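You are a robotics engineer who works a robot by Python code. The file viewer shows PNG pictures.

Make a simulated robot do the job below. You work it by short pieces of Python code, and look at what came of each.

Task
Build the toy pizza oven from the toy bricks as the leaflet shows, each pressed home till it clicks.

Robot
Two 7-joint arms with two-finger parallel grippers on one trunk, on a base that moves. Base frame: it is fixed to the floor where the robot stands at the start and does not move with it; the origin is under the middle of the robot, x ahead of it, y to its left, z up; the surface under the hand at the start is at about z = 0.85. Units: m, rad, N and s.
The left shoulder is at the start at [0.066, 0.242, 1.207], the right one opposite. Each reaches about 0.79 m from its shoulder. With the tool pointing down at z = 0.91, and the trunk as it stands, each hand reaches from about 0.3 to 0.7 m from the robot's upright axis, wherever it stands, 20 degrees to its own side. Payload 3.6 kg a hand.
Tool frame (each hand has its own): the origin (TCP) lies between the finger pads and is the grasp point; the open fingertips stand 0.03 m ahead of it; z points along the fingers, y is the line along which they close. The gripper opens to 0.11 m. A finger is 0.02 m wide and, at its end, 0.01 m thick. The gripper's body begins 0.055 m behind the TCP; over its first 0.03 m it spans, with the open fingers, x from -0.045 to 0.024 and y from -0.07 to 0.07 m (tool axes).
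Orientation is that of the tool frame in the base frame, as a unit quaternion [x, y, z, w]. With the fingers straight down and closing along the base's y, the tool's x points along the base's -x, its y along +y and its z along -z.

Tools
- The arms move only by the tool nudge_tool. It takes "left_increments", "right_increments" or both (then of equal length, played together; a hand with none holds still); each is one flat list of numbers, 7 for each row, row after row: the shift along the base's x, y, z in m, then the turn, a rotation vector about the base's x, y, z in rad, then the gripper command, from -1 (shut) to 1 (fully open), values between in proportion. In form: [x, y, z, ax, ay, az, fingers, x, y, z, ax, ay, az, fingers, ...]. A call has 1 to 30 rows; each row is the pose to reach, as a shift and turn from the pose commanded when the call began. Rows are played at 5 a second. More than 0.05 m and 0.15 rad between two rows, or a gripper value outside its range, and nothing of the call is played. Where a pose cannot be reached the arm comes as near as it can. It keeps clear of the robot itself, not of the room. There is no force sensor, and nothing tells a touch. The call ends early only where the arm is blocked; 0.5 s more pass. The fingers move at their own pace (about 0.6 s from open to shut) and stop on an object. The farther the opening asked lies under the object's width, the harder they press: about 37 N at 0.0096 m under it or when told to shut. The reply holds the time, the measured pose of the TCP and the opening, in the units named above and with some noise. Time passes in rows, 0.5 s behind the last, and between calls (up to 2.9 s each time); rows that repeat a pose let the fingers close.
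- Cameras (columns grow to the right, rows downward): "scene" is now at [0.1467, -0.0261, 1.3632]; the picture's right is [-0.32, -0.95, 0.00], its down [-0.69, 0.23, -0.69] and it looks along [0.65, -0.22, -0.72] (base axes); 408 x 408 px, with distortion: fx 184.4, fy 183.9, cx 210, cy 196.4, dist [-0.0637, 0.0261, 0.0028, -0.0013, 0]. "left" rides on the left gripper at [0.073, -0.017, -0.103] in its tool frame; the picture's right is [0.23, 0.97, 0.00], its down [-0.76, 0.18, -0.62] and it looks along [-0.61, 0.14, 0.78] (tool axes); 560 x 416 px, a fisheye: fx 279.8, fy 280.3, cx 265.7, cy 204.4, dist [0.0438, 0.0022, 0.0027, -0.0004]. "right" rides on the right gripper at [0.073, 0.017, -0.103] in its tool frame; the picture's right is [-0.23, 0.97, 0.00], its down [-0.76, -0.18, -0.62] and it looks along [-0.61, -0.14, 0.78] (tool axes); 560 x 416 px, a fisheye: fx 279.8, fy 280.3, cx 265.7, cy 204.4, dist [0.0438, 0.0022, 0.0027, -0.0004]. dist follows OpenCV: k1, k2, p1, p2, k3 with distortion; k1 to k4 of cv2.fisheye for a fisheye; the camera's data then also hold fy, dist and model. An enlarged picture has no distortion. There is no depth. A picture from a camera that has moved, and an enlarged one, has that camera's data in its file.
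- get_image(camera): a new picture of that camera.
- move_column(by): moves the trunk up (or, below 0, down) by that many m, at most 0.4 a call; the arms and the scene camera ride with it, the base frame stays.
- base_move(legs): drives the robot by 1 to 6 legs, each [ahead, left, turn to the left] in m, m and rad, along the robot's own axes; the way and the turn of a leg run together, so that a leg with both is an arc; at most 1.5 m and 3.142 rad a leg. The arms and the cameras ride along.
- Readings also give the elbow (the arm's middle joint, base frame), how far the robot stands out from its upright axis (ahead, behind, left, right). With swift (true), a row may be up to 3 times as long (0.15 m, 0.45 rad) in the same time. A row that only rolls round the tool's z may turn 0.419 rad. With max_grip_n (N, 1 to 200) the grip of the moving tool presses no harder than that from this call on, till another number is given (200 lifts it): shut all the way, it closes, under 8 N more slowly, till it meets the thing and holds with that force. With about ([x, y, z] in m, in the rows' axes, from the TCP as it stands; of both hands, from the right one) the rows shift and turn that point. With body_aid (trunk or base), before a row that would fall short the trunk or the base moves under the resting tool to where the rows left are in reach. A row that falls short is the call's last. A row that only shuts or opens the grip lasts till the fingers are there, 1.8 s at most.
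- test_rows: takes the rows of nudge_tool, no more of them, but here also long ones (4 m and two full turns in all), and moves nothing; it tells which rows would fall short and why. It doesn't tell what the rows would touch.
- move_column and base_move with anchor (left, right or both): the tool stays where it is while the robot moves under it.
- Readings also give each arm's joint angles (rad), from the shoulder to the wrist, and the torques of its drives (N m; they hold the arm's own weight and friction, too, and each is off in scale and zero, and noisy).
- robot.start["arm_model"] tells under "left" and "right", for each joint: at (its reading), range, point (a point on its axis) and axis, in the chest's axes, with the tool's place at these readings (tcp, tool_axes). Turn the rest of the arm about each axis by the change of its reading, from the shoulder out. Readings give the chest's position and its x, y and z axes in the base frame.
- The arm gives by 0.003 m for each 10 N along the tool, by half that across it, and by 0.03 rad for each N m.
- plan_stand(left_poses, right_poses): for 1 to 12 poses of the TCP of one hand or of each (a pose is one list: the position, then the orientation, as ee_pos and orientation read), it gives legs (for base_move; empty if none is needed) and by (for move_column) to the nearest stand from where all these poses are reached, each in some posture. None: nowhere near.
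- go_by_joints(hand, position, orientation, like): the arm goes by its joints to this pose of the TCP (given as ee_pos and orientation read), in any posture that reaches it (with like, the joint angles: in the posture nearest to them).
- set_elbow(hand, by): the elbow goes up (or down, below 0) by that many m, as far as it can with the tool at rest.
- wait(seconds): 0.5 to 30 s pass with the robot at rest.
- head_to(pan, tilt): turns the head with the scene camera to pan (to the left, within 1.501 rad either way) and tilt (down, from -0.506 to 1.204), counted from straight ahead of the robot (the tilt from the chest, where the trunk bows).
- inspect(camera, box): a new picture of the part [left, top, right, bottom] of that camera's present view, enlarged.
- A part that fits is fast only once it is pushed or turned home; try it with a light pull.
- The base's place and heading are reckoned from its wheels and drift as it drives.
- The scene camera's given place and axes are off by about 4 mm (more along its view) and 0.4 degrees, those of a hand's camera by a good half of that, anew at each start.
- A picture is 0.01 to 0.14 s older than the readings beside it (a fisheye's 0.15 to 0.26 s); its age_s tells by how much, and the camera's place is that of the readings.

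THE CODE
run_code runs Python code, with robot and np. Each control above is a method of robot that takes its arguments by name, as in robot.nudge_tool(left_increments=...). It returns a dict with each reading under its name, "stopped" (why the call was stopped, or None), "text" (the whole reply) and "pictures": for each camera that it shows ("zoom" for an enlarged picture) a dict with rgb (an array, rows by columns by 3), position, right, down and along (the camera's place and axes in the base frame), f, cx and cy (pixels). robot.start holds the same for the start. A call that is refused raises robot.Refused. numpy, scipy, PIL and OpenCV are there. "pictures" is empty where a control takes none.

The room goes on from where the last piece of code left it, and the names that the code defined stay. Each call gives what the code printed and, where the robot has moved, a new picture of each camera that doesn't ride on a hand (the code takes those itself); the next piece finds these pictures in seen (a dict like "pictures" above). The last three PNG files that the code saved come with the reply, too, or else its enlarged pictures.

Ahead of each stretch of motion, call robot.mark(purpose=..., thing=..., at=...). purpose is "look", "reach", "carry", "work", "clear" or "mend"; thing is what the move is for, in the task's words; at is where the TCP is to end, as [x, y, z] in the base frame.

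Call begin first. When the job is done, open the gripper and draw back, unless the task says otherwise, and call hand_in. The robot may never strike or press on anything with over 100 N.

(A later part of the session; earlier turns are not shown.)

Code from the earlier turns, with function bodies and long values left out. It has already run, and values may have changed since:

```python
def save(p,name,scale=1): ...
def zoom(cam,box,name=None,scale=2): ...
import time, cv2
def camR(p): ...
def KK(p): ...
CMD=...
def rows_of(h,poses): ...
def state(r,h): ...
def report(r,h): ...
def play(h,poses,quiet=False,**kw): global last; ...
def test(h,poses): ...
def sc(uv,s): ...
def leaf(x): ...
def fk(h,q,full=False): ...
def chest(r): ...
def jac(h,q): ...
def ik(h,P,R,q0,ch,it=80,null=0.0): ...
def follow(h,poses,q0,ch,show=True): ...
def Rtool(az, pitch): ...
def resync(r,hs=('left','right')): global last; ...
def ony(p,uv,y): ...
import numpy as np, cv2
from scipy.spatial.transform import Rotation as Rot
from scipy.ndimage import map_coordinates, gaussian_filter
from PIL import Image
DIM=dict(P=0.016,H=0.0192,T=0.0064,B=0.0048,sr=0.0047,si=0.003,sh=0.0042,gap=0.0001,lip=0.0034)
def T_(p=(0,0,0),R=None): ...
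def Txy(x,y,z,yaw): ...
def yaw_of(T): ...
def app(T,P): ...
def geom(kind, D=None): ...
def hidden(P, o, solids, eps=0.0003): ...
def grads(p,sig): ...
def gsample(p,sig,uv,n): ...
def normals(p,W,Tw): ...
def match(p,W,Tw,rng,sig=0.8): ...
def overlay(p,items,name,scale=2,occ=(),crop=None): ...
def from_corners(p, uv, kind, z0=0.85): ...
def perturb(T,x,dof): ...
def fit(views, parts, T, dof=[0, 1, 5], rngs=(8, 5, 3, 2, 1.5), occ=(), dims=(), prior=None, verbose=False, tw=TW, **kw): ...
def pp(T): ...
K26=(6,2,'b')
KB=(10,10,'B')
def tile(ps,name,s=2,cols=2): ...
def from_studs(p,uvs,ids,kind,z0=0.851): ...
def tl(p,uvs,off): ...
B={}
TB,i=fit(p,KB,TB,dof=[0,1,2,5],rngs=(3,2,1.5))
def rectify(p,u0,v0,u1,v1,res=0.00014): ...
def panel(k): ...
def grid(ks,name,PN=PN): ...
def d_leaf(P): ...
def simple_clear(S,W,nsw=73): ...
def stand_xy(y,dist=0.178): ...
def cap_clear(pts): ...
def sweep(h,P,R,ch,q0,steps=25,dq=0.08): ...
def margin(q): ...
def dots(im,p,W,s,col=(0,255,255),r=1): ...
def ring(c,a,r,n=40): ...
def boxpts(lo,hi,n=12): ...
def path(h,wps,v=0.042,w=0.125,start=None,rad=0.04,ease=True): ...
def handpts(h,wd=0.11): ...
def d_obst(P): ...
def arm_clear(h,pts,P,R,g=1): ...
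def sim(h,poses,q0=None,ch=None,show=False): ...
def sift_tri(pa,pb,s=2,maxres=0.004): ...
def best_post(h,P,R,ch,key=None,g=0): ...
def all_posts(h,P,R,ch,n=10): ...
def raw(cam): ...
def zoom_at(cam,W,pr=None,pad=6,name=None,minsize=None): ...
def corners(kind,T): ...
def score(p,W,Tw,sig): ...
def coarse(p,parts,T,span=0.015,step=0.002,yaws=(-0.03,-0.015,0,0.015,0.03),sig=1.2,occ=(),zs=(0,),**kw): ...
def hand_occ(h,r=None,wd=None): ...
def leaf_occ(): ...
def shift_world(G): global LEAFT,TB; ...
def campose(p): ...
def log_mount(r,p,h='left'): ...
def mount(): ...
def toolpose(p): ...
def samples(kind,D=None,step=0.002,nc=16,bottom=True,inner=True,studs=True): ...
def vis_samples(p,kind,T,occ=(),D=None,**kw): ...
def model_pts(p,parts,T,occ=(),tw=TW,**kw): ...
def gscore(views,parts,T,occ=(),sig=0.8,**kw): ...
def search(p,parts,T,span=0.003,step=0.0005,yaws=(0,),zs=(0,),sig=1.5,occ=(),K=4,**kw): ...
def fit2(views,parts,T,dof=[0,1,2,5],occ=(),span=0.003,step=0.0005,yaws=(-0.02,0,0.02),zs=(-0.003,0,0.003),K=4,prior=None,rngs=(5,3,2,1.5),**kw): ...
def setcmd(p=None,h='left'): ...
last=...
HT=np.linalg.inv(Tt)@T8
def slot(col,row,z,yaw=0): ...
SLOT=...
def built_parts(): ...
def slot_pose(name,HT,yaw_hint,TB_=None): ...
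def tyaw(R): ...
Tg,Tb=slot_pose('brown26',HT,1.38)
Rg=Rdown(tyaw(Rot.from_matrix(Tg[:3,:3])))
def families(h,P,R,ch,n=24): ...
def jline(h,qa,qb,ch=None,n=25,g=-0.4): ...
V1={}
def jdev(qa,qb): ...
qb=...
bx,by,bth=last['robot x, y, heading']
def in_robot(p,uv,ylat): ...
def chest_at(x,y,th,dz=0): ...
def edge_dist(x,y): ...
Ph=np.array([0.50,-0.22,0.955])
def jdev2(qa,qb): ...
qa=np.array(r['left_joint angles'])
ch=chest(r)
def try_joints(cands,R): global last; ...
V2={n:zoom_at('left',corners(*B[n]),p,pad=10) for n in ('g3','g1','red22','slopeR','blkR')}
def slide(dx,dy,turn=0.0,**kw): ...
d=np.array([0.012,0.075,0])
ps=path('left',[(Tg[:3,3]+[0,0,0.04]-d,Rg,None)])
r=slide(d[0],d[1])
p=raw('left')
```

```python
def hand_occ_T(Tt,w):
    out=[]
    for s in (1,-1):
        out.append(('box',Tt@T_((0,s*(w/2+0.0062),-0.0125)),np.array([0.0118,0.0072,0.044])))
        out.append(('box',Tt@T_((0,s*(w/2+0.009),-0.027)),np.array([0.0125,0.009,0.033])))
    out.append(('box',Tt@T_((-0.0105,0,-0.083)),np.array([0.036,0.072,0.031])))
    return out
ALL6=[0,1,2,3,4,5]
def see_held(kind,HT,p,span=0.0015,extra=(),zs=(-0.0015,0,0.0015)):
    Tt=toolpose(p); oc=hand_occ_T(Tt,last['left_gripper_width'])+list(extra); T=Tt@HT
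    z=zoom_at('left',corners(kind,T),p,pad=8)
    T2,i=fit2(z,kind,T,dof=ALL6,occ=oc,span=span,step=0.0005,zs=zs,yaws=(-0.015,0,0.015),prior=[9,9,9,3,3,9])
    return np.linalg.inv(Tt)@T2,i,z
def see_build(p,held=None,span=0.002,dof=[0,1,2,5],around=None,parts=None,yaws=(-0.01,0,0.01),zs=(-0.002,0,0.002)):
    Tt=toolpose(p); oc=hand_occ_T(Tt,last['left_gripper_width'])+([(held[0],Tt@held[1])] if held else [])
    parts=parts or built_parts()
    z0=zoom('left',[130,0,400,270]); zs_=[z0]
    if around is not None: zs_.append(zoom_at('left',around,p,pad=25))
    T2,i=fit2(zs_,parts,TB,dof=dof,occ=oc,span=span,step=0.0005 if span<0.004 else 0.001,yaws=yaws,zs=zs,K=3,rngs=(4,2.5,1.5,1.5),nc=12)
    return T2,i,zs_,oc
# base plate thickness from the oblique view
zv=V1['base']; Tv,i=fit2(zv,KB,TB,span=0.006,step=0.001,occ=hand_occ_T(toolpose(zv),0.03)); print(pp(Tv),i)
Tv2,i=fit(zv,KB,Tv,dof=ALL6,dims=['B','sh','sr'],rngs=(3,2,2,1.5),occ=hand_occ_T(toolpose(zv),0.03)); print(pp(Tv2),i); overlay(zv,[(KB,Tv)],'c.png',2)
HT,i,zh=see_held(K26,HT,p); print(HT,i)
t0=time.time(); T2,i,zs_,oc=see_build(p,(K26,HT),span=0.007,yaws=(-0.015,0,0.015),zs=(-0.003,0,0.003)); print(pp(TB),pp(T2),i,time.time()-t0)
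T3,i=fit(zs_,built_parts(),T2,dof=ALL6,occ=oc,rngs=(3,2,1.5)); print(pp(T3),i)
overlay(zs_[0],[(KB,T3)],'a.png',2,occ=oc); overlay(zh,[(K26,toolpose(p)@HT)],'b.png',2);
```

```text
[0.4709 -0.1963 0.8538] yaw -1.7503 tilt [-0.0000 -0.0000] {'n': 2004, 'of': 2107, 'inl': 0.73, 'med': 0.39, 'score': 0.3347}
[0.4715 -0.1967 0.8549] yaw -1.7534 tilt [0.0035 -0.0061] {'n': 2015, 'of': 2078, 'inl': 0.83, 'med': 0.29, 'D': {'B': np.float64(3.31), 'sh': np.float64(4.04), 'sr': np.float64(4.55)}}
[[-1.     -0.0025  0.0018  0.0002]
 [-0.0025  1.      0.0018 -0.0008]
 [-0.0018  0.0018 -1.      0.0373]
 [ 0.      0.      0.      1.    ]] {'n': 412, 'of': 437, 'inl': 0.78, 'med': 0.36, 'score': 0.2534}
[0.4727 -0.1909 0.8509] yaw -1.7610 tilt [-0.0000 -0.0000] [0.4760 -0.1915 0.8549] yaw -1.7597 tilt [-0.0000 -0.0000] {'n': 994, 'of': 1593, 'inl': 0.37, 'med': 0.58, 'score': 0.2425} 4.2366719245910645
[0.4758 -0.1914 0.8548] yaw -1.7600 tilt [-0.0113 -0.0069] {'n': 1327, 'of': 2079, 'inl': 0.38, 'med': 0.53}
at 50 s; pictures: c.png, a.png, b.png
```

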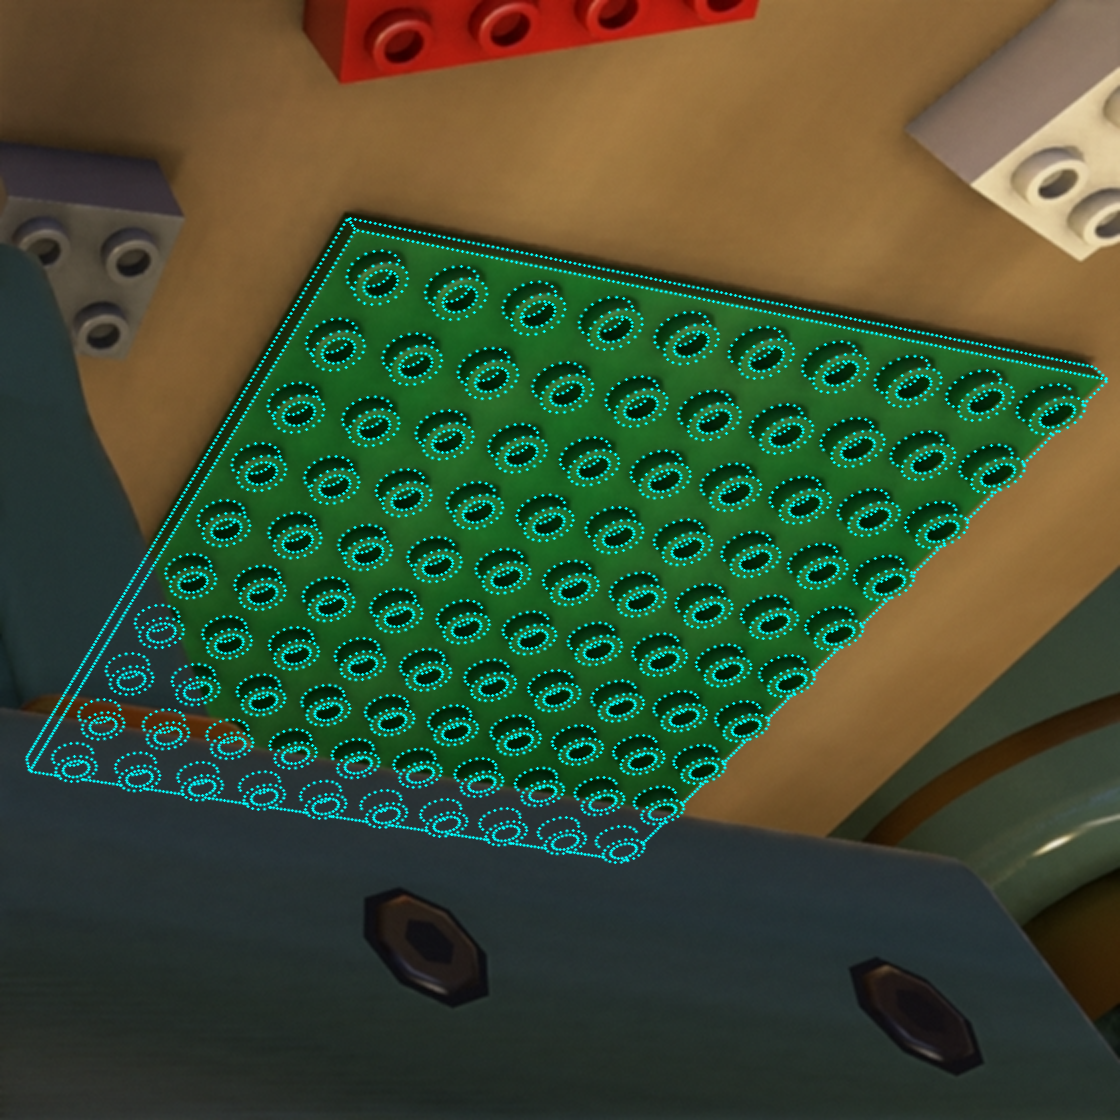

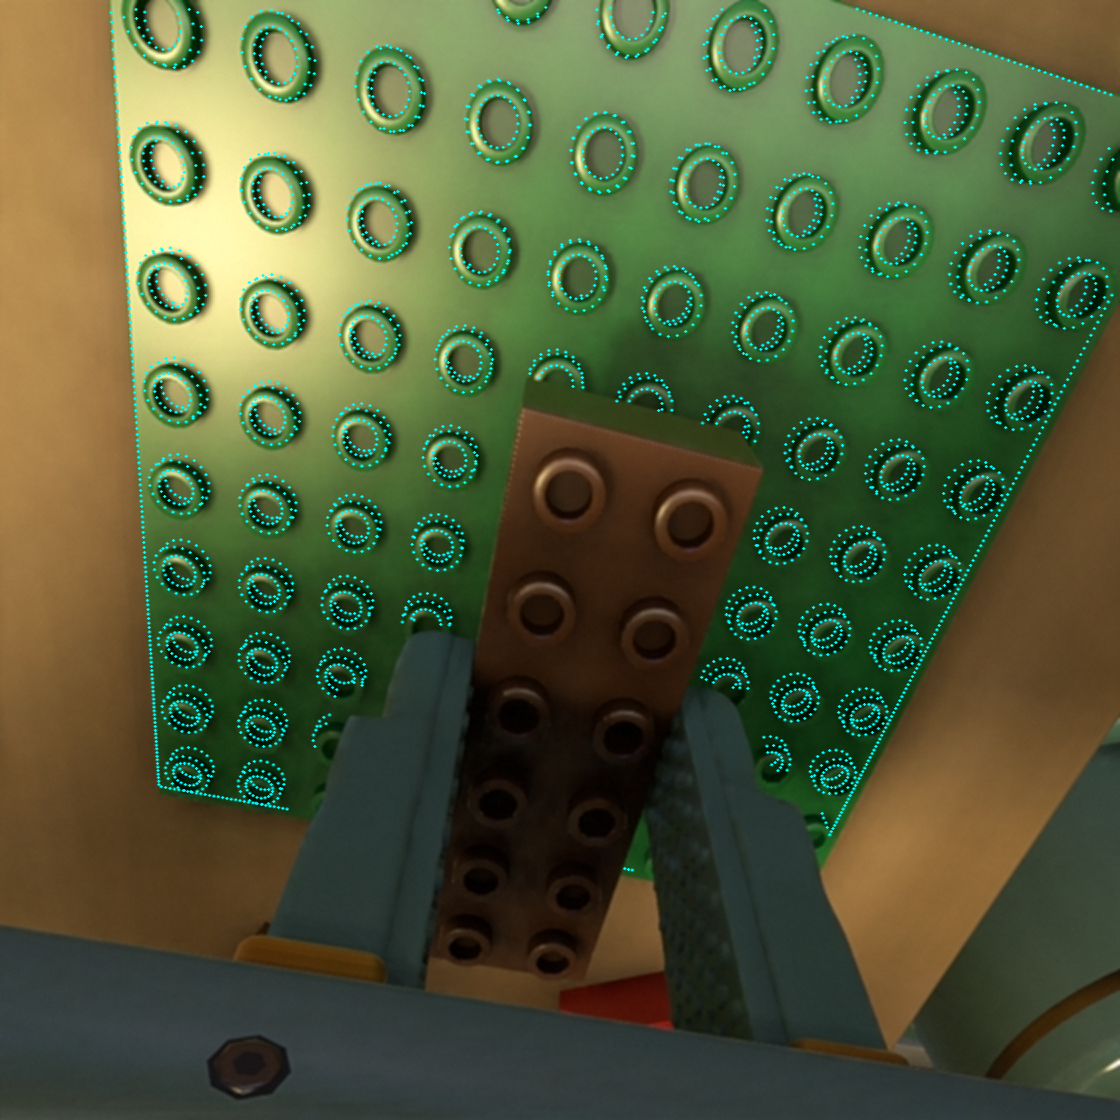

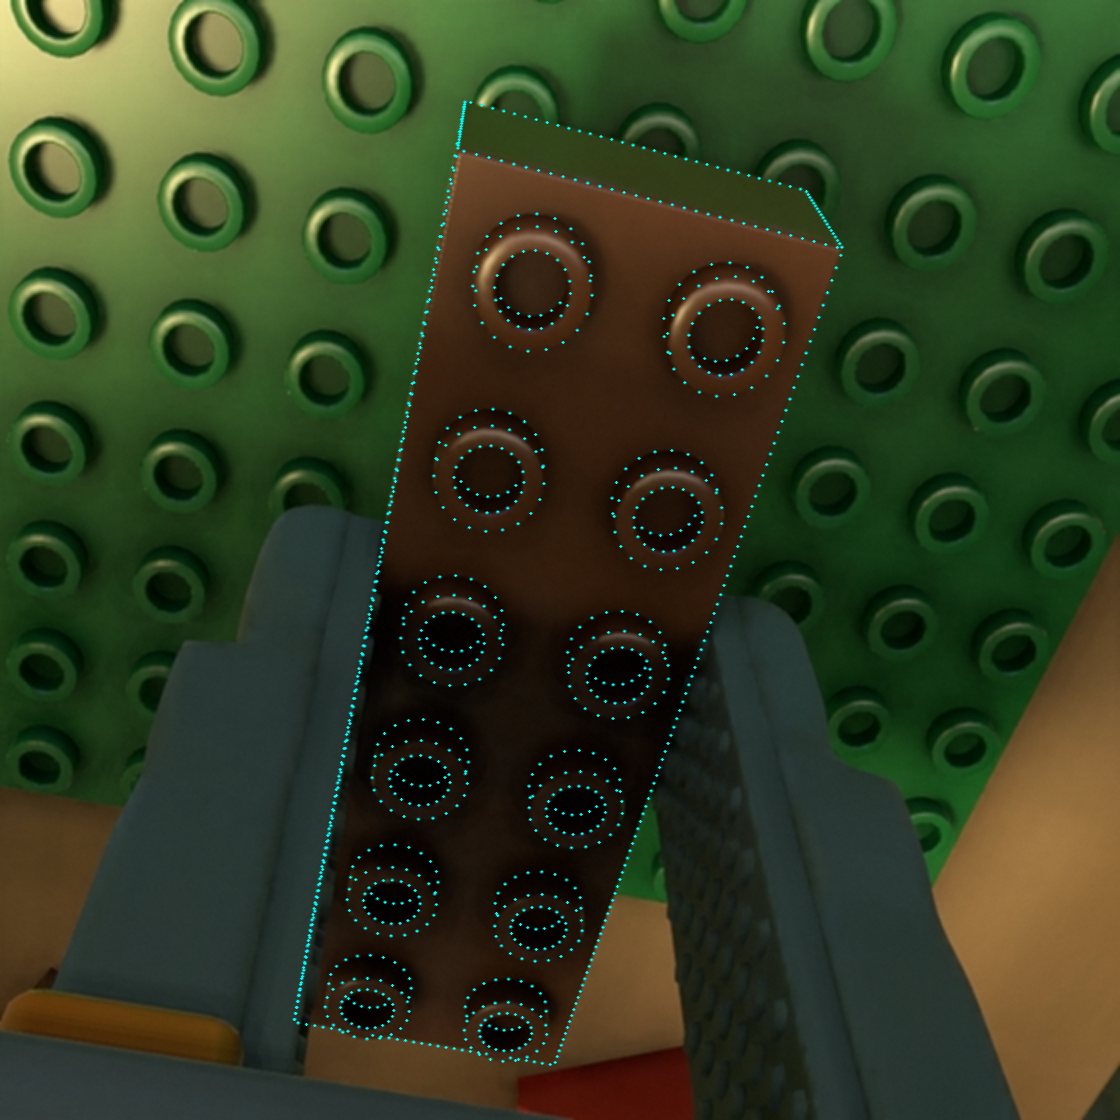

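```python
from scipy.optimize import minimize
def tensor(p,rho):
    key=('J',rho)
    if key not in p:
        if 'J0' not in p:
            gx,gy=grads(p,0.8); J=np.stack([(gx*gx).sum(2),(gx*gy).sum(2),(gy*gy).sum(2)],2); m=np.sqrt(J[...,0]+J[...,2])
            loc=gaussian_filter(m,12)+0.004; s=np.tanh(m/(2.5*loc))/(m*m+1e-9); p['J0']=(J*s[...,None]).astype(np.float32)
        J=p['J0']; p[key]=(cv2.GaussianBlur(J,(0,0),rho)-0.8*cv2.GaussianBlur(J,(0,0),max(8,3*rho))).astype(np.float32)
    return p[key]
def tsample(p,rho,uv,n):
    J=tensor(p,rho); x=np.clip(uv[...,0],0,J.shape[1]-1.001); y=np.clip(uv[...,1],0,J.shape[0]-1.001); x0=x.astype(int); y0=y.astype(int); a=(x-x0)[...,None]; b=(y-y0)[...,None]
    v=(J[y0,x0]*(1-a)+J[y0,x0+1]*a)*(1-b)+(J[y0+1,x0]*(1-a)+J[y0+1,x0+1]*a)*b
    return v[...,0]*n[...,0]**2+2*v[...,1]*n[...,0]*n[...,1]+v[...,2]*n[...,1]**2
def align(views,parts,T,dof,occ=(),rhos=(3.5,2,1.2),prior=None,**kw):
    T0=T.copy()
    for rho in rhos:
        data=[]
        for p in views:
            P,Tt,w=model_pts(p,parts,T,occ,**kw)
            if len(P)<5: continue
            data.append((p,P,normals(p,app(T,P),Tt@T[:3,:3].T)[1],w,camR(p),np.array(p['position']),KK(p)))
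        ws=sum(d[3].sum() for d in data)
        def pr(d,T2):
            c=(app(T2,d[1])-d[5])@d[4].T; return c[:,:2]/c[:,2:]*d[6][0,0]+d[6][:2,2]
        u0=np.vstack([pr(d,T) for d in data]); Jm=np.array([(np.vstack([pr(d,perturb(T,np.eye(len(dof))[k]*0.1,dof)) for d in data])-u0).ravel()*10 for k in range(len(dof))]).T
        ev,V=np.linalg.eigh(Jm.T@Jm/len(u0)); Wh=V/np.sqrt(ev)
        def f(y):
            T2=perturb(T,Wh@y,dof); s=-sum((tsample(d[0],rho,pr(d,T2),d[2])*d[3]).sum() for d in data)/ws
            if prior is not None:
                dv=np.r_[(T2[:3,3]-T0[:3,3])*1e3,cv2.Rodrigues(T2[:3,:3]@T0[:3,:3].T)[0].ravel()*1e2]; s+=0.003*((dv/np.array(prior))**2).sum()
            return s*100
        s=minimize(f,np.zeros(len(dof)),method='BFGS',options=dict(eps=0.05,maxiter=30,gtol=0.02)); T=perturb(T,Wh@s.x,dof)
    return T,-s.fun
def fit2(views,parts,T,dof=[0,1,2,5],occ=(),span=0.003,step=0.0005,yaws=(-0.02,0,0.02),zs=(-0.003,0,0.003),K=3,prior=None,rngs=(2.5,1.5,1.5),rhos=(3,1.8,1.1),**kw):
    if isinstance(views,dict): views=[views]
    if isinstance(parts,tuple): parts=[(parts,np.eye(4))]
    C=[align(views,parts,T1,dof,occ,rhos,prior,**kw) for T1 in [T]+(search(views[0],parts,T,span,step,yaws,zs,occ=occ,K=K,**kw) if K else [])]
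    T1,s=max(C,key=lambda c:c[1])
    T2,i=fit(views,parts,T1,dof=dof,occ=occ,rngs=rngs,prior=prior,**kw); i['score']=round(float(s),1); i['d_mm']=round(float(np.linalg.norm(T2[:3,3]-T1[:3,3])*1000),2)
    return T2,i
t0=time.time(); T3,i=fit2(zs_,built_parts(),T2,dof=ALL6,occ=oc,K=2); print(pp(T3),i,time.time()-t0)
T4_,i=fit2([zh],built_parts(),T3,dof=ALL6,occ=oc,K=0); print(pp(T4_),i)
T5_,i=fit([zs_[0],zh],built_parts(),T3,dof=ALL6,occ=oc,rngs=(2,1.5,1.5),dims=['si','sh','hd','sr']); print(pp(T5_),i)
overlay(zs_[0],[(KB,T3)],'a.png',2,occ=oc);overlay(zh,[(KB,T3)],'b.png',2,occ=oc);
```

```text
[0.4753 -0.1911 0.8571] yaw -1.7574 tilt [-0.0030 -0.0036] {'n': 2002, 'of': 2064, 'inl': 0.84, 'med': 0.28, 'score': 36.1, 'd_mm': 0.03} 7.186307668685913
[0.4753 -0.1912 0.8574] yaw -1.7578 tilt [-0.0055 -0.0044] {'n': 918, 'of': 961, 'inl': 0.85, 'med': 0.26, 'score': 34.8, 'd_mm': 0.06}
[0.4753 -0.1911 0.8570] yaw -1.7574 tilt [-0.0016 -0.0033] {'n': 2897, 'of': 3019, 'inl': 0.85, 'med': 0.27, 'D': {'si': np.float64(3.0), 'sh': np.float64(4.21), 'hd': np.float64(3.53), 'sr': np.float64(4.63)}}
at 50 s; pictures: a.png, b.png
```

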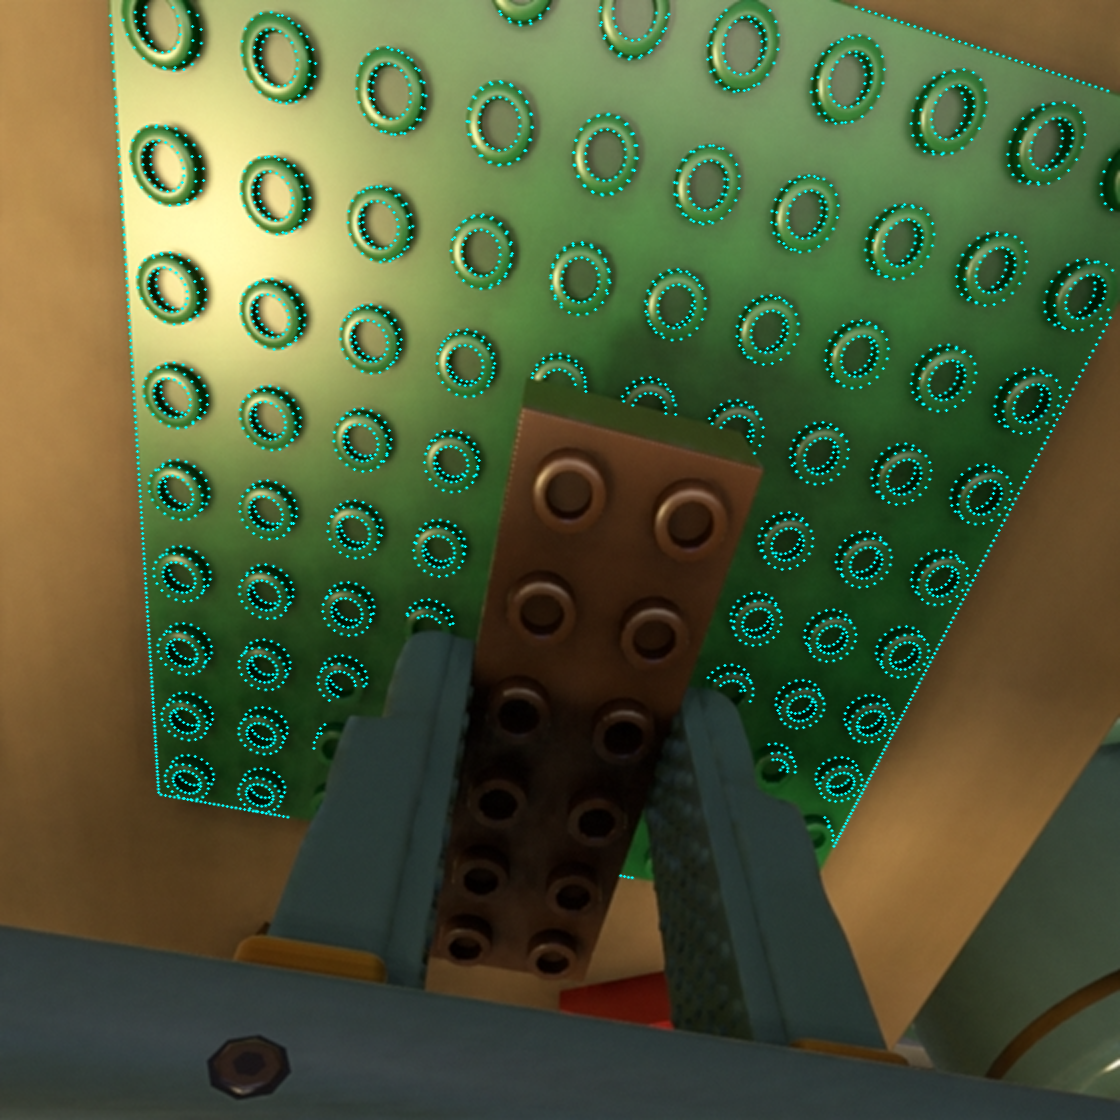

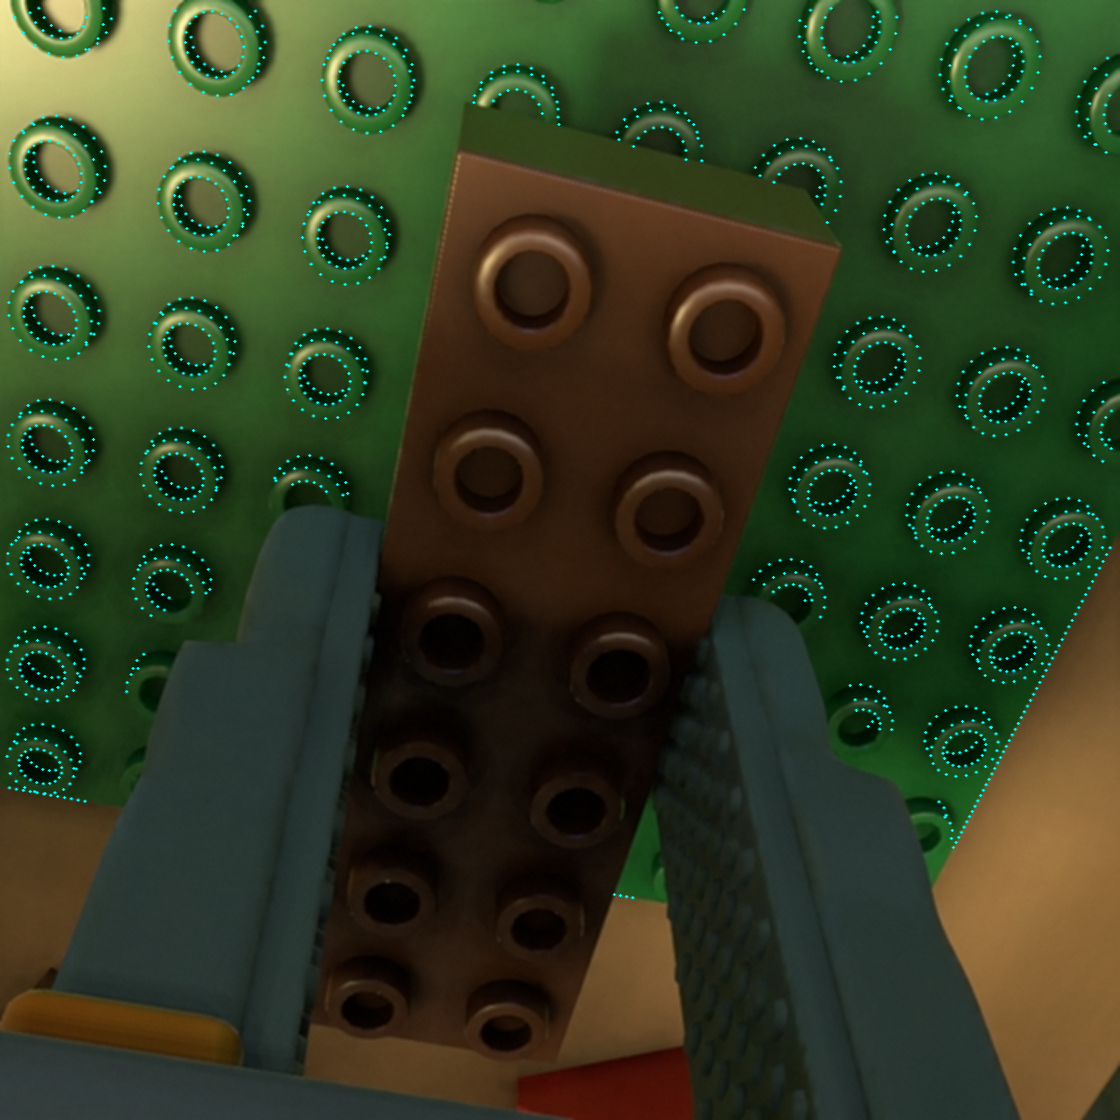

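```python
DIM.update(sh=0.004,hd=0.0035,sr=0.00468)
TB=T3
r=robot.wait(seconds=0.5); last=r; p=raw('left'); log_mount(r,p)
print(r['left_ee_pos'],toolpose(p)[:3,3])
def see_build(p,held=None,K=0,span=0.004,dof=ALL6,around=None,parts=None,yaws=(-0.01,0,0.01),zs=(-0.003,0,0.003),T0=None,extra=()):
    Tt=toolpose(p); oc=hand_occ_T(Tt,last['left_gripper_width'])+([(held[0],Tt@held[1])] if held else [])
    parts=parts or built_parts()
    zs_=[zoom('left',[130,0,400,270])]+list(extra)
    T2,i=fit2(zs_,parts,TB if T0 is None else T0,dof=dof,occ=oc,span=span,step=0.001,yaws=yaws,zs=zs,K=K,nc=12)
    return T2,i,zs_,oc
HT,i,zh=see_held(K26,HT,p); print(HT,i)
T3,i,zs_,oc=see_build(p,(K26,HT),extra=[zh]); print(pp(T3),i)
# heights seen earlier, per view
for nm,V in (('V1',V1),('V2',V2)):
    for n,zv in V.items():
        if n in ('base','white22','blk22','orange'): continue
        Tn,i=fit2(zv,B[n][0],B[n][1],span=0.007,step=0.001,K=3); print(nm,n,pp(Tn),(Tn[:3,3]-B[n][1][:3,3])*1000,i['inl'],i['score'])
Tv,i=fit2(V1['base'],KB,Tv,K=0,occ=hand_occ_T(toolpose(V1['base']),0.03)); print('V1 base',pp(Tv),i)
im=V1['base']['rgb'][80:220,150:400]; Image.fromarray((255*(cv2.resize(im,None,fx=5,fy=5,interpolation=cv2.INTER_CUBIC)/255.)**0.6).astype(np.uint8)).save('a.png')
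```

```text
[0.4772, -0.1734, 0.9313] [ 0.4768 -0.1747  0.9318]
[[-1.     -0.0021  0.0015  0.0002]
 [-0.0021  1.      0.0003 -0.0008]
 [-0.0015  0.0003 -1.      0.0374]
 [ 0.      0.      0.      1.    ]] {'n': 411, 'of': 437, 'inl': 0.78, 'med': 0.33, 'score': 38.3, 'd_mm': 0.08}
[0.4757 -0.1945 0.8560] yaw -1.7584 tilt [-0.0006 -0.0039] {'n': 2230, 'of': 2314, 'inl': 0.86, 'med': 0.28, 'score': 36.0, 'd_mm': 0.05}
V1 red26 [0.8246 -0.4452 0.8529] yaw -2.9238 tilt [-0.0000 -0.0000] [ 3.5612 -5.9029  1.8664] 0.79 42.9
V1 red24 [0.8660 -0.3299 0.8531] yaw 0.5717 tilt [0.0000 0.0000] [ 4.8632 -3.7747  2.0809] 0.78 47.8
V1 g1 [0.7963 -0.3105 0.8524] yaw -0.1040 tilt [0.0000 0.0000] [ 4.8116 -3.8146  1.4491] 0.82 43.8
V1 red22 [0.7487 -0.3610 0.8513] yaw -1.6972 tilt [-0.0000 -0.0000] [ 2.6964 -5.0549  0.2754] 0.67 42.8
V1 slopeR [0.5258 -0.3472 0.8504] yaw 0.2288 tilt [0.0000 0.0000] [ 0.4074 -6.3916 -0.6012] 0.69 35.0
V1 white26 [0.4050 -0.3453 0.8507] yaw -2.0494 tilt [-0.0000 -0.0000] [ 0.2061 -7.6698 -0.2766] 0.76 45.0
V2 g3 [0.6974 -0.3045 0.8532] yaw -1.6333 tilt [-0.0000 -0.0000] [ 3.3854 -4.7505  2.1812] 0.63 40.5
V2 g1 [0.7985 -0.3107 0.8529] yaw -0.1118 tilt [0.0000 0.0000] [ 7.0187 -4.0378  1.8629] 0.68 44.0
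V2 red22 [0.7505 -0.3613 0.8525] yaw -1.6984 tilt [-0.0000 -0.0000] [ 4.4476 -5.3777  1.5314] 0.84 49.5
V2 slopeR [0.5279 -0.3467 0.8544] yaw 0.2167 tilt [0.0000 0.0000] [ 2.5023 -5.9364  3.3525] 0.61 33.0
V2 blkR [0.6413 -0.3976 0.8526] yaw -2.5810 tilt [-0.0000 -0.0000] [ 3.5229 -6.0906  1.6245] 0.62 31.4
V1 base [0.4709 -0.1963 0.8537] yaw -1.7505 tilt [-0.0000 -0.0000] {'n': 2018, 'of': 2099, 'inl': 0.75, 'med': 0.41, 'score': 35.7, 'd_mm': 0.11}
at 50 s; pictures: scene, a.png
```

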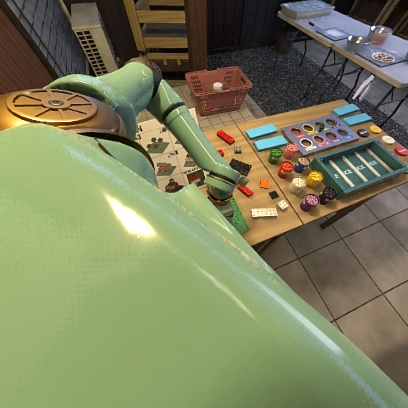

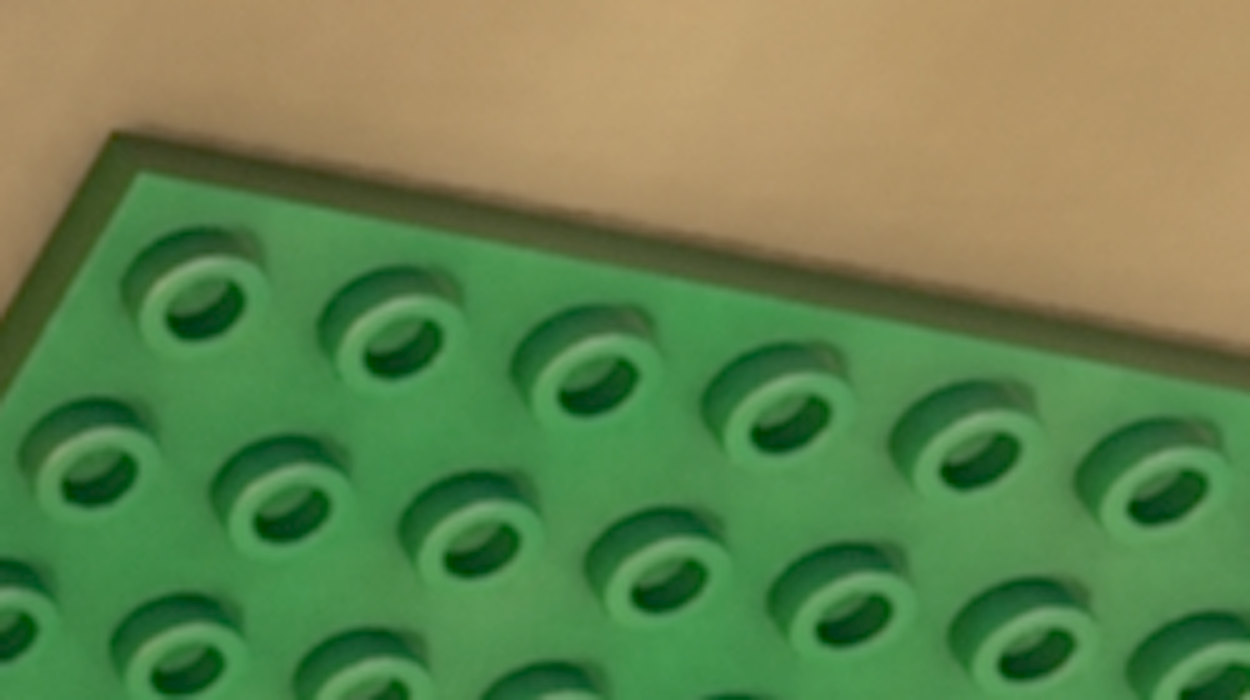

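```python
dB=0.0064-DIM['B']; DIM['B']=0.0064; TB=T3@T_((0,0,-dB))
for n in SLOT: SLOT[n]=(SLOT[n][0],T_((0,0,dB))@SLOT[n][1])
def asP(T): return T[:3,3].copy(),Rot.from_matrix(T[:3,:3])
def settle(s=0.5):
    global last
    last=robot.wait(seconds=s); p=raw('left'); log_mount(last,p); return p
def slot_err(name,HT,p):
    Tt=toolpose(p); Tg,Tb=slot_pose(name,HT,tyaw(Rot.from_matrix(Tt[:3,:3]))); Th=Tt@HT; Rp=TB[:3,:3]
    return Rp.T@(Th[:3,3]-Tb[:3,3])*1000, Rp.T@Rot.from_matrix(Th[:3,:3]@Tb[:3,:3].T).as_rotvec()*1000, Tg
def look_place(name,p=None,K=0,show=True,span=0.004):
    global HT,TB,VIEW
    p=p or settle(); kind=SLOT[name][0]
    HT,ih,zh=see_held(kind,HT,p)
    TB,ib,zs_,oc=see_build(p,(kind,HT),extra=[zh],K=K,span=span); VIEW=(p,zh,zs_[0],oc)
    e,a,Tg=slot_err(name,HT,p)
    print('held',HT[:3,3]*1000,ih['inl'],ih['score'],'| build',pp(TB),ib['inl'],ib['score']); print('ERR mm',e.round(2),'mrad',a.round(1),'tool',toolpose(p)[:3,3],'cmd',CMD['left']['p'])
    if show:
        its=[(k,TB@t) for k,t in built_parts()]+[(kind,toolpose(p)@HT)]
        tile([overlay(zs_[0],its,None,occ=oc[:-1]),overlay(zh,its,None,occ=oc[:-1])],'a.png',700)
    return p,Tg
e,a,Tg=slot_err('brown26',HT,p); print(e,a)
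setcmd(p); P,R=asP(Tg)
ps=path('left',[(P+[0,0,0.009],R,None)],v=0.015); sim('left',ps); r=play('left',ps)
p,Tg=look_place('brown26')
```

```text
[-3.3024 -1.7046 34.4873] [-4.4816 -1.2558 -5.2499]
3 rows; least clearance (np.float64(0.107), 'elb', array([ 0.478, -0.178,  0.906])) joint margin 0.20 ik err 0.0000 end q [ 1.19  0.93 -2.1   2.11 -2.67  1.22  0.83] elbow [ 0.705 -0.105  1.26 ]
left t 52.1 pos [ 0.4785 -0.1766  0.9055] err mm [ 0.6644  1.7471 -0.842 ] rot err [0.002  0.0033 0.0014] w 0.0302 stopped None
held [ 0.1443 -0.6818 37.4076] 0.77 35.6 | build [0.4748 -0.1948 0.8532] yaw -1.7592 tilt [0.0004 -0.0030] 0.84 35.4
ERR mm [-2.6  -0.01  8.24] mrad [-2.8 -0.7  0.7] tool [ 0.4775 -0.1762  0.9053] cmd [ 0.4778 -0.1783  0.9063]
at 53 s; pictures: scene, a.png
```

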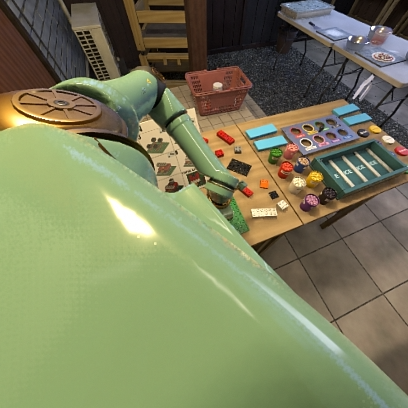

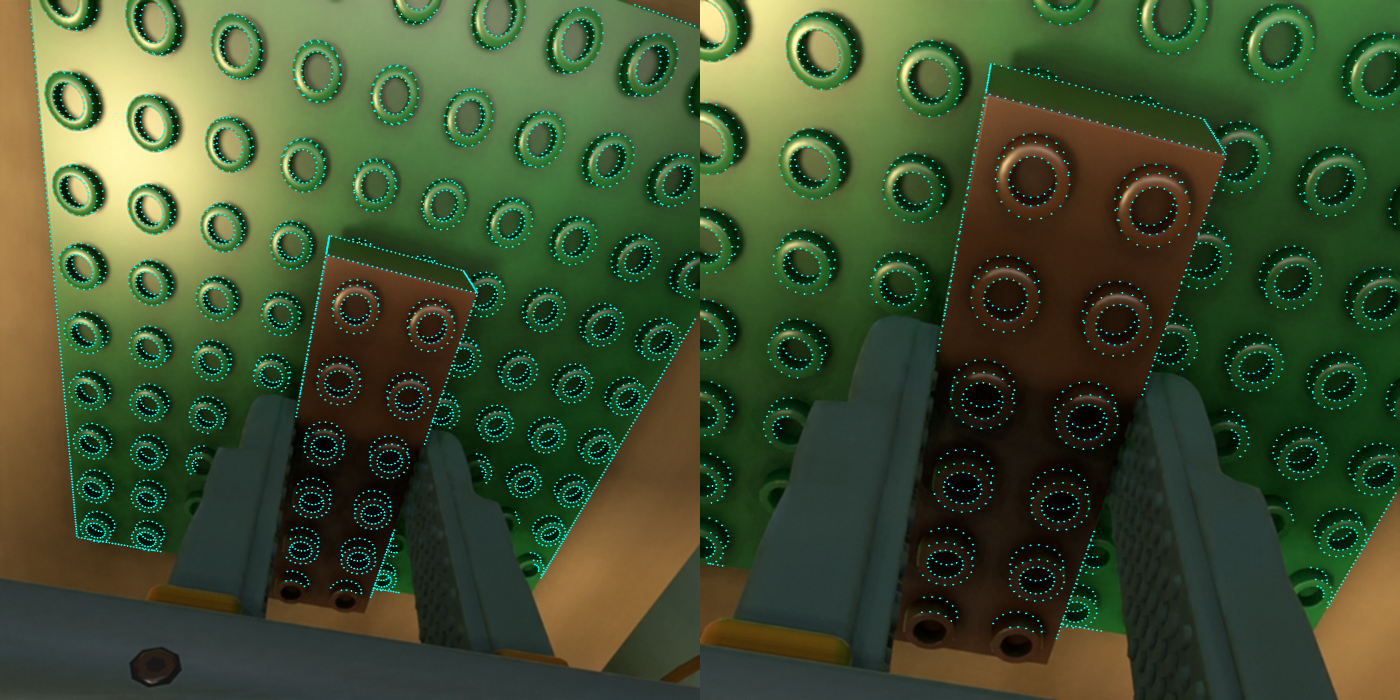

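```python
def aim(name,p,height,gain=1.0):
    """commanded pose that takes out the measured error and leaves the brick `height` above its seat"""
    Tt=toolpose(p); e,a,Tg=slot_err(name,HT,p); Td=T_((0,0,height))@Tg
    dp=Td[:3,3]-Tt[:3,3]; dR=Rot.from_matrix(Td[:3,:3]@Tt[:3,:3].T); dp[:2]*=gain
    return CMD['left']['p']+dp,dR*CMD['left']['R']
P,R=aim('brown26',p,0.0065)
r=play('left',[(P,R,-1)]); p,Tg=look_place('brown26'); print(last['left_joint torques'])
```

```text
left t 53.3 pos [ 0.4779 -0.1793  0.9048] err mm [0.6243 1.6117 0.2   ] rot err [ 0.0031  0.0046 -0.0007] w 0.0302 stopped None
held [ 0.1219 -0.7252 37.4036] 0.75 34.7 | build [0.4737 -0.1947 0.8532] yaw -1.7574 tilt [0.0034 -0.0046] 0.84 35.3
ERR mm [1.03 0.39 7.57] mrad [-2.1 -0.8 -0.7] tool [ 0.476  -0.1798  0.9046] cmd [ 0.4773 -0.1809  0.9046]
[8.09, 4.27, 3.92, 3.66, 0.13, -0.09, 0.0]
at 54 s; pictures: scene, a.png
```

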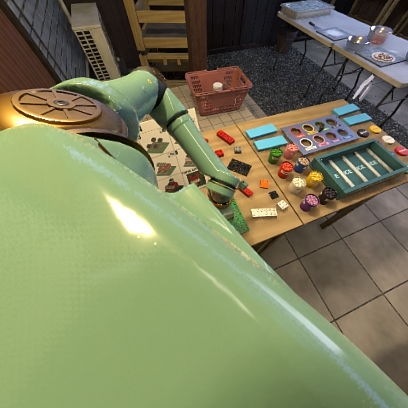

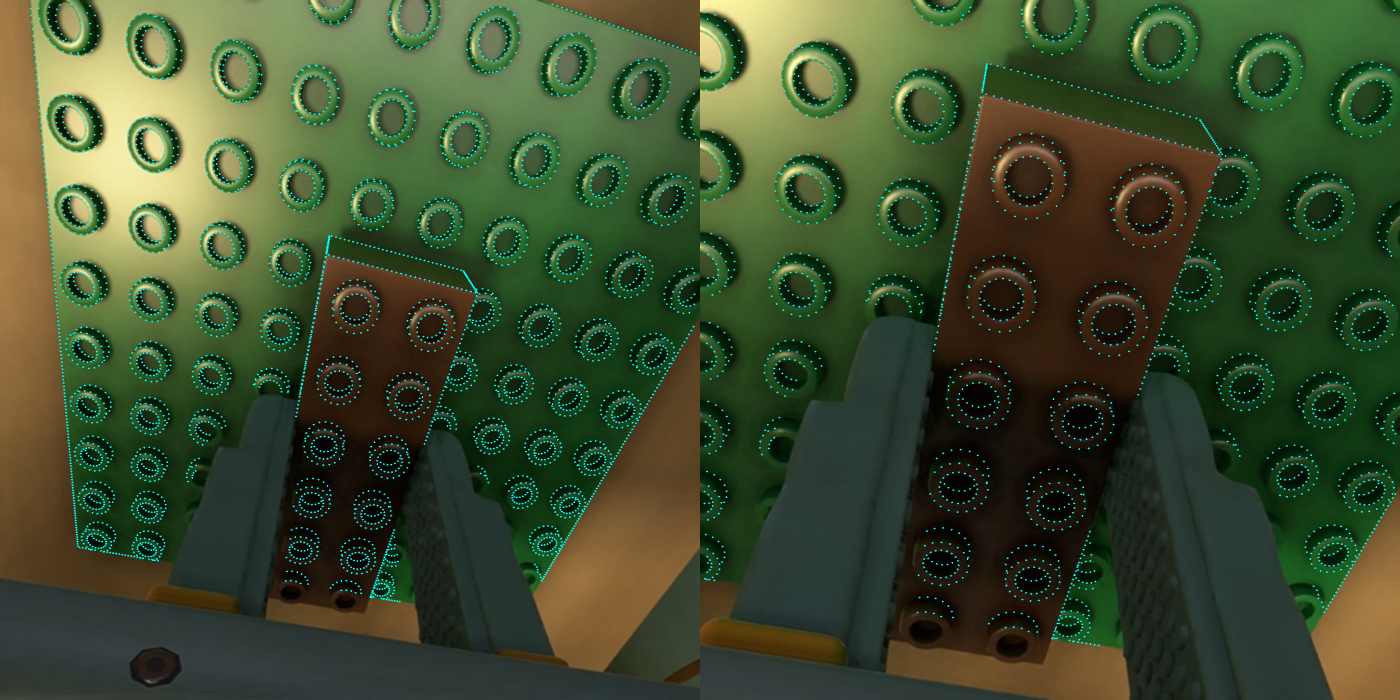

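```python
robot.mark(purpose='work',thing='brown 2x6 brick',at=list(Tg[:3,3]))
P,R=aim('brown26',p,-0.001,gain=0.6); c=CMD['left']['p']
r=play('left',[(np.r_[P[:2],c[2]-0.002],R,-1),(np.r_[P[:2],c[2]-0.005],R,-1),(P,R,-1)]); p,Tg=look_place('brown26'); print(last['left_joint torques'])
```

```text
left t 54.6 pos [ 0.4768 -0.1786  0.9004] err mm [-0.3311  1.6545  4.369 ] rot err [ 0.004   0.0053 -0.0013] w 0.0302 stopped None
held [ 0.1968 -0.8769 37.3123] 0.75 34.7 | build [0.4748 -0.1953 0.8527] yaw -1.7576 tilt [0.0036 -0.0055] 0.84 35.1
ERR mm [-0.03  0.1   3.28] mrad [ 9.1 -1.  -1.9] tool [ 0.4766 -0.1792  0.8998] cmd [ 0.4771 -0.1803  0.896 ]
[6.85, 3.31, 3.09, 0.35, -0.18, -0.36, -0.09]
at 55 s; pictures: scene, a.png
```

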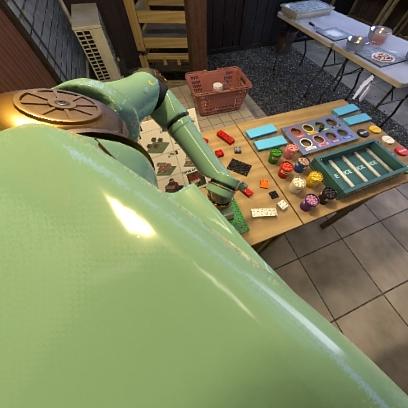

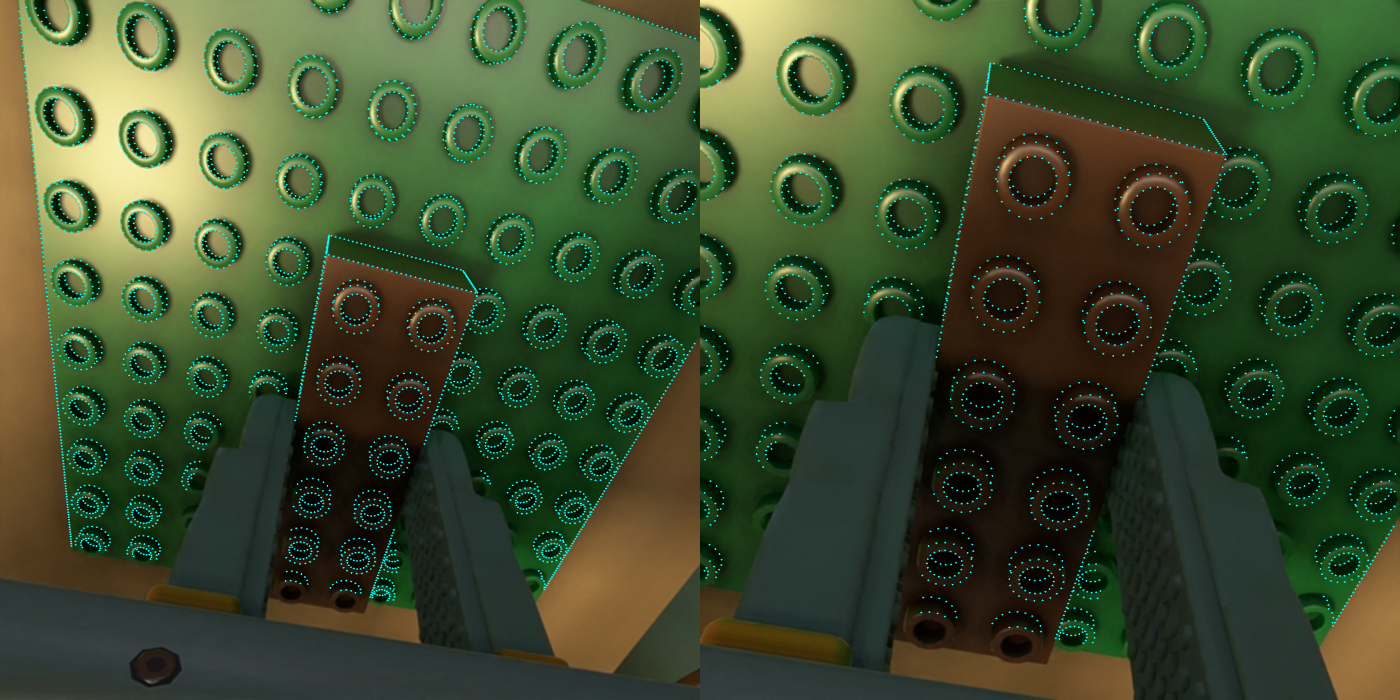

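```python
def press(d,n=2,g=None,h='left'):
    c=CMD[h]; P=c['p'].copy(); g=c['g'] if g is None else g
    return play(h,[(P-[0,0,d*(k+1)/n],c['R'],g) for k in range(n)])
r=press(0.006); p,Tg=look_place('brown26'); print(last['left_joint torques'])
```

```text
left t 55.9 pos [ 0.4763 -0.1786  0.8999] err mm [-0.8311  1.6545  9.869 ] rot err [ 0.0029 -0.006   0.0015] w 0.0302 stopped None
held [ 0.1896 -0.8331 37.3281] 0.75 35.2 | build [0.4738 -0.1949 0.8522] yaw -1.7573 tilt [0.0017 -0.0034] 0.84 35.2
ERR mm [-0.03  0.02  2.82] mrad [12.9  0.8 -0.6] tool [ 0.4755 -0.1788  0.8988] cmd [ 0.4771 -0.1803  0.89  ]
[4.02, 1.27, 0.67, -0.68, -0.39, -0.86, 0.02]
at 56 s; pictures: scene, a.png
```

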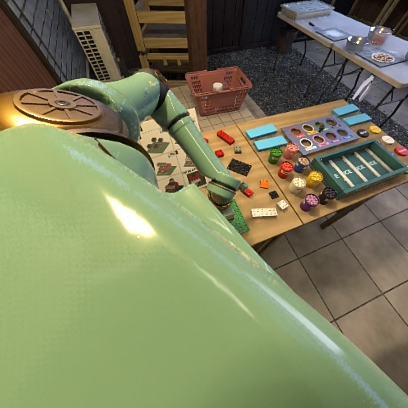

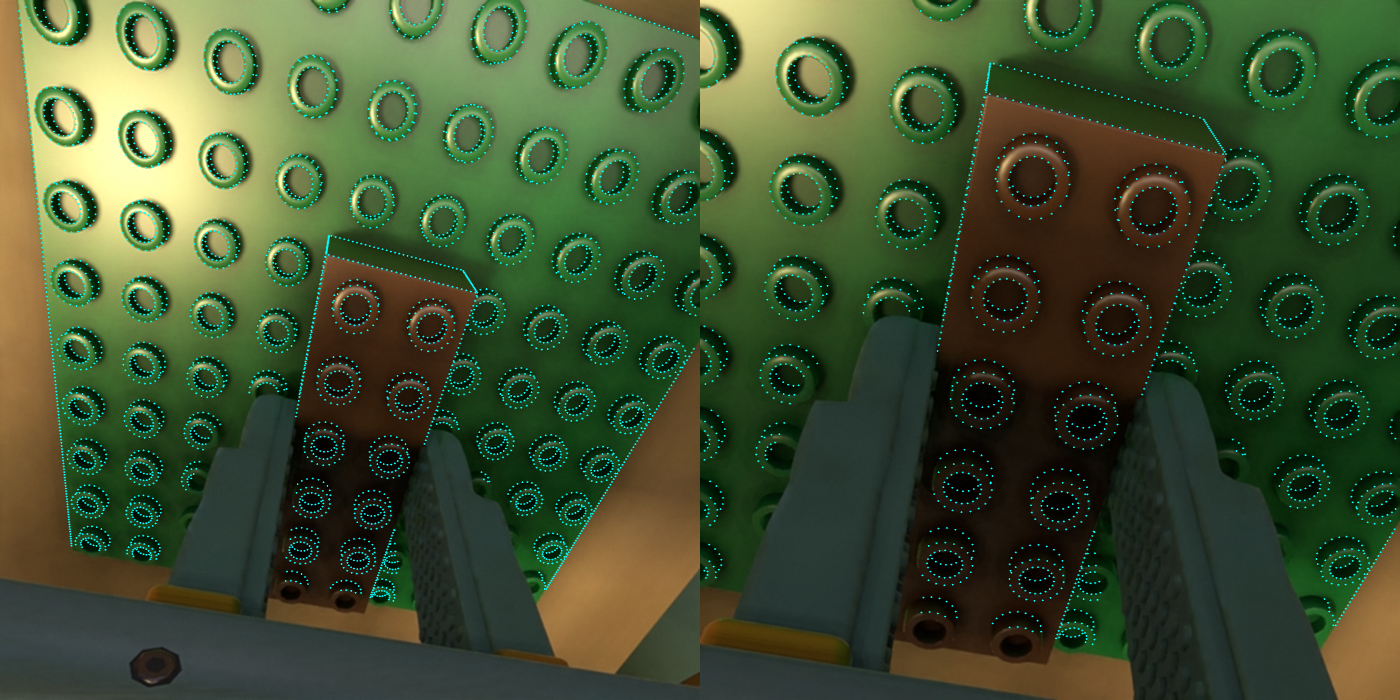

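```python
TAU0=np.array([8.09, 4.27, 3.92, 3.66, 0.13, -0.09, 0.0])
def fz_est(tau0):
    cp,cR=chest(last); J=jac('left',last['left_joint angles'])[2]; jz=(cR@J[:3])[2]; d=np.array(last['left_joint torques'])-tau0
    return round(float(-(jz@d)/(jz@jz)),1)
print(fz_est(TAU0))
r=press(0.005); p,Tg=look_place('brown26'); print(last['left_joint torques'],fz_est(TAU0))
```

```text
20.2
left t 57.0 pos [ 0.4771 -0.1778  0.8972] err mm [-0.0311  2.4545 12.169 ] rot err [ 0.0029 -0.006   0.0015] w 0.0302 stopped None
held [ 0.2001 -0.7091 37.2406] 0.76 35.5 | build [0.4754 -0.1958 0.8517] yaw -1.7569 tilt [0.0017 -0.0041] 0.84 35.0
ERR mm [-0.04 -0.04  0.14] mrad [ 3.9 -1.2 -0. ] tool [ 0.4772 -0.1797  0.8955] cmd [ 0.4771 -0.1803  0.885 ]
[3.11, 1.27, -0.24, -1.62, -0.35, -0.97, 0.02] 25.0
at 58 s; pictures: scene, a.png
```

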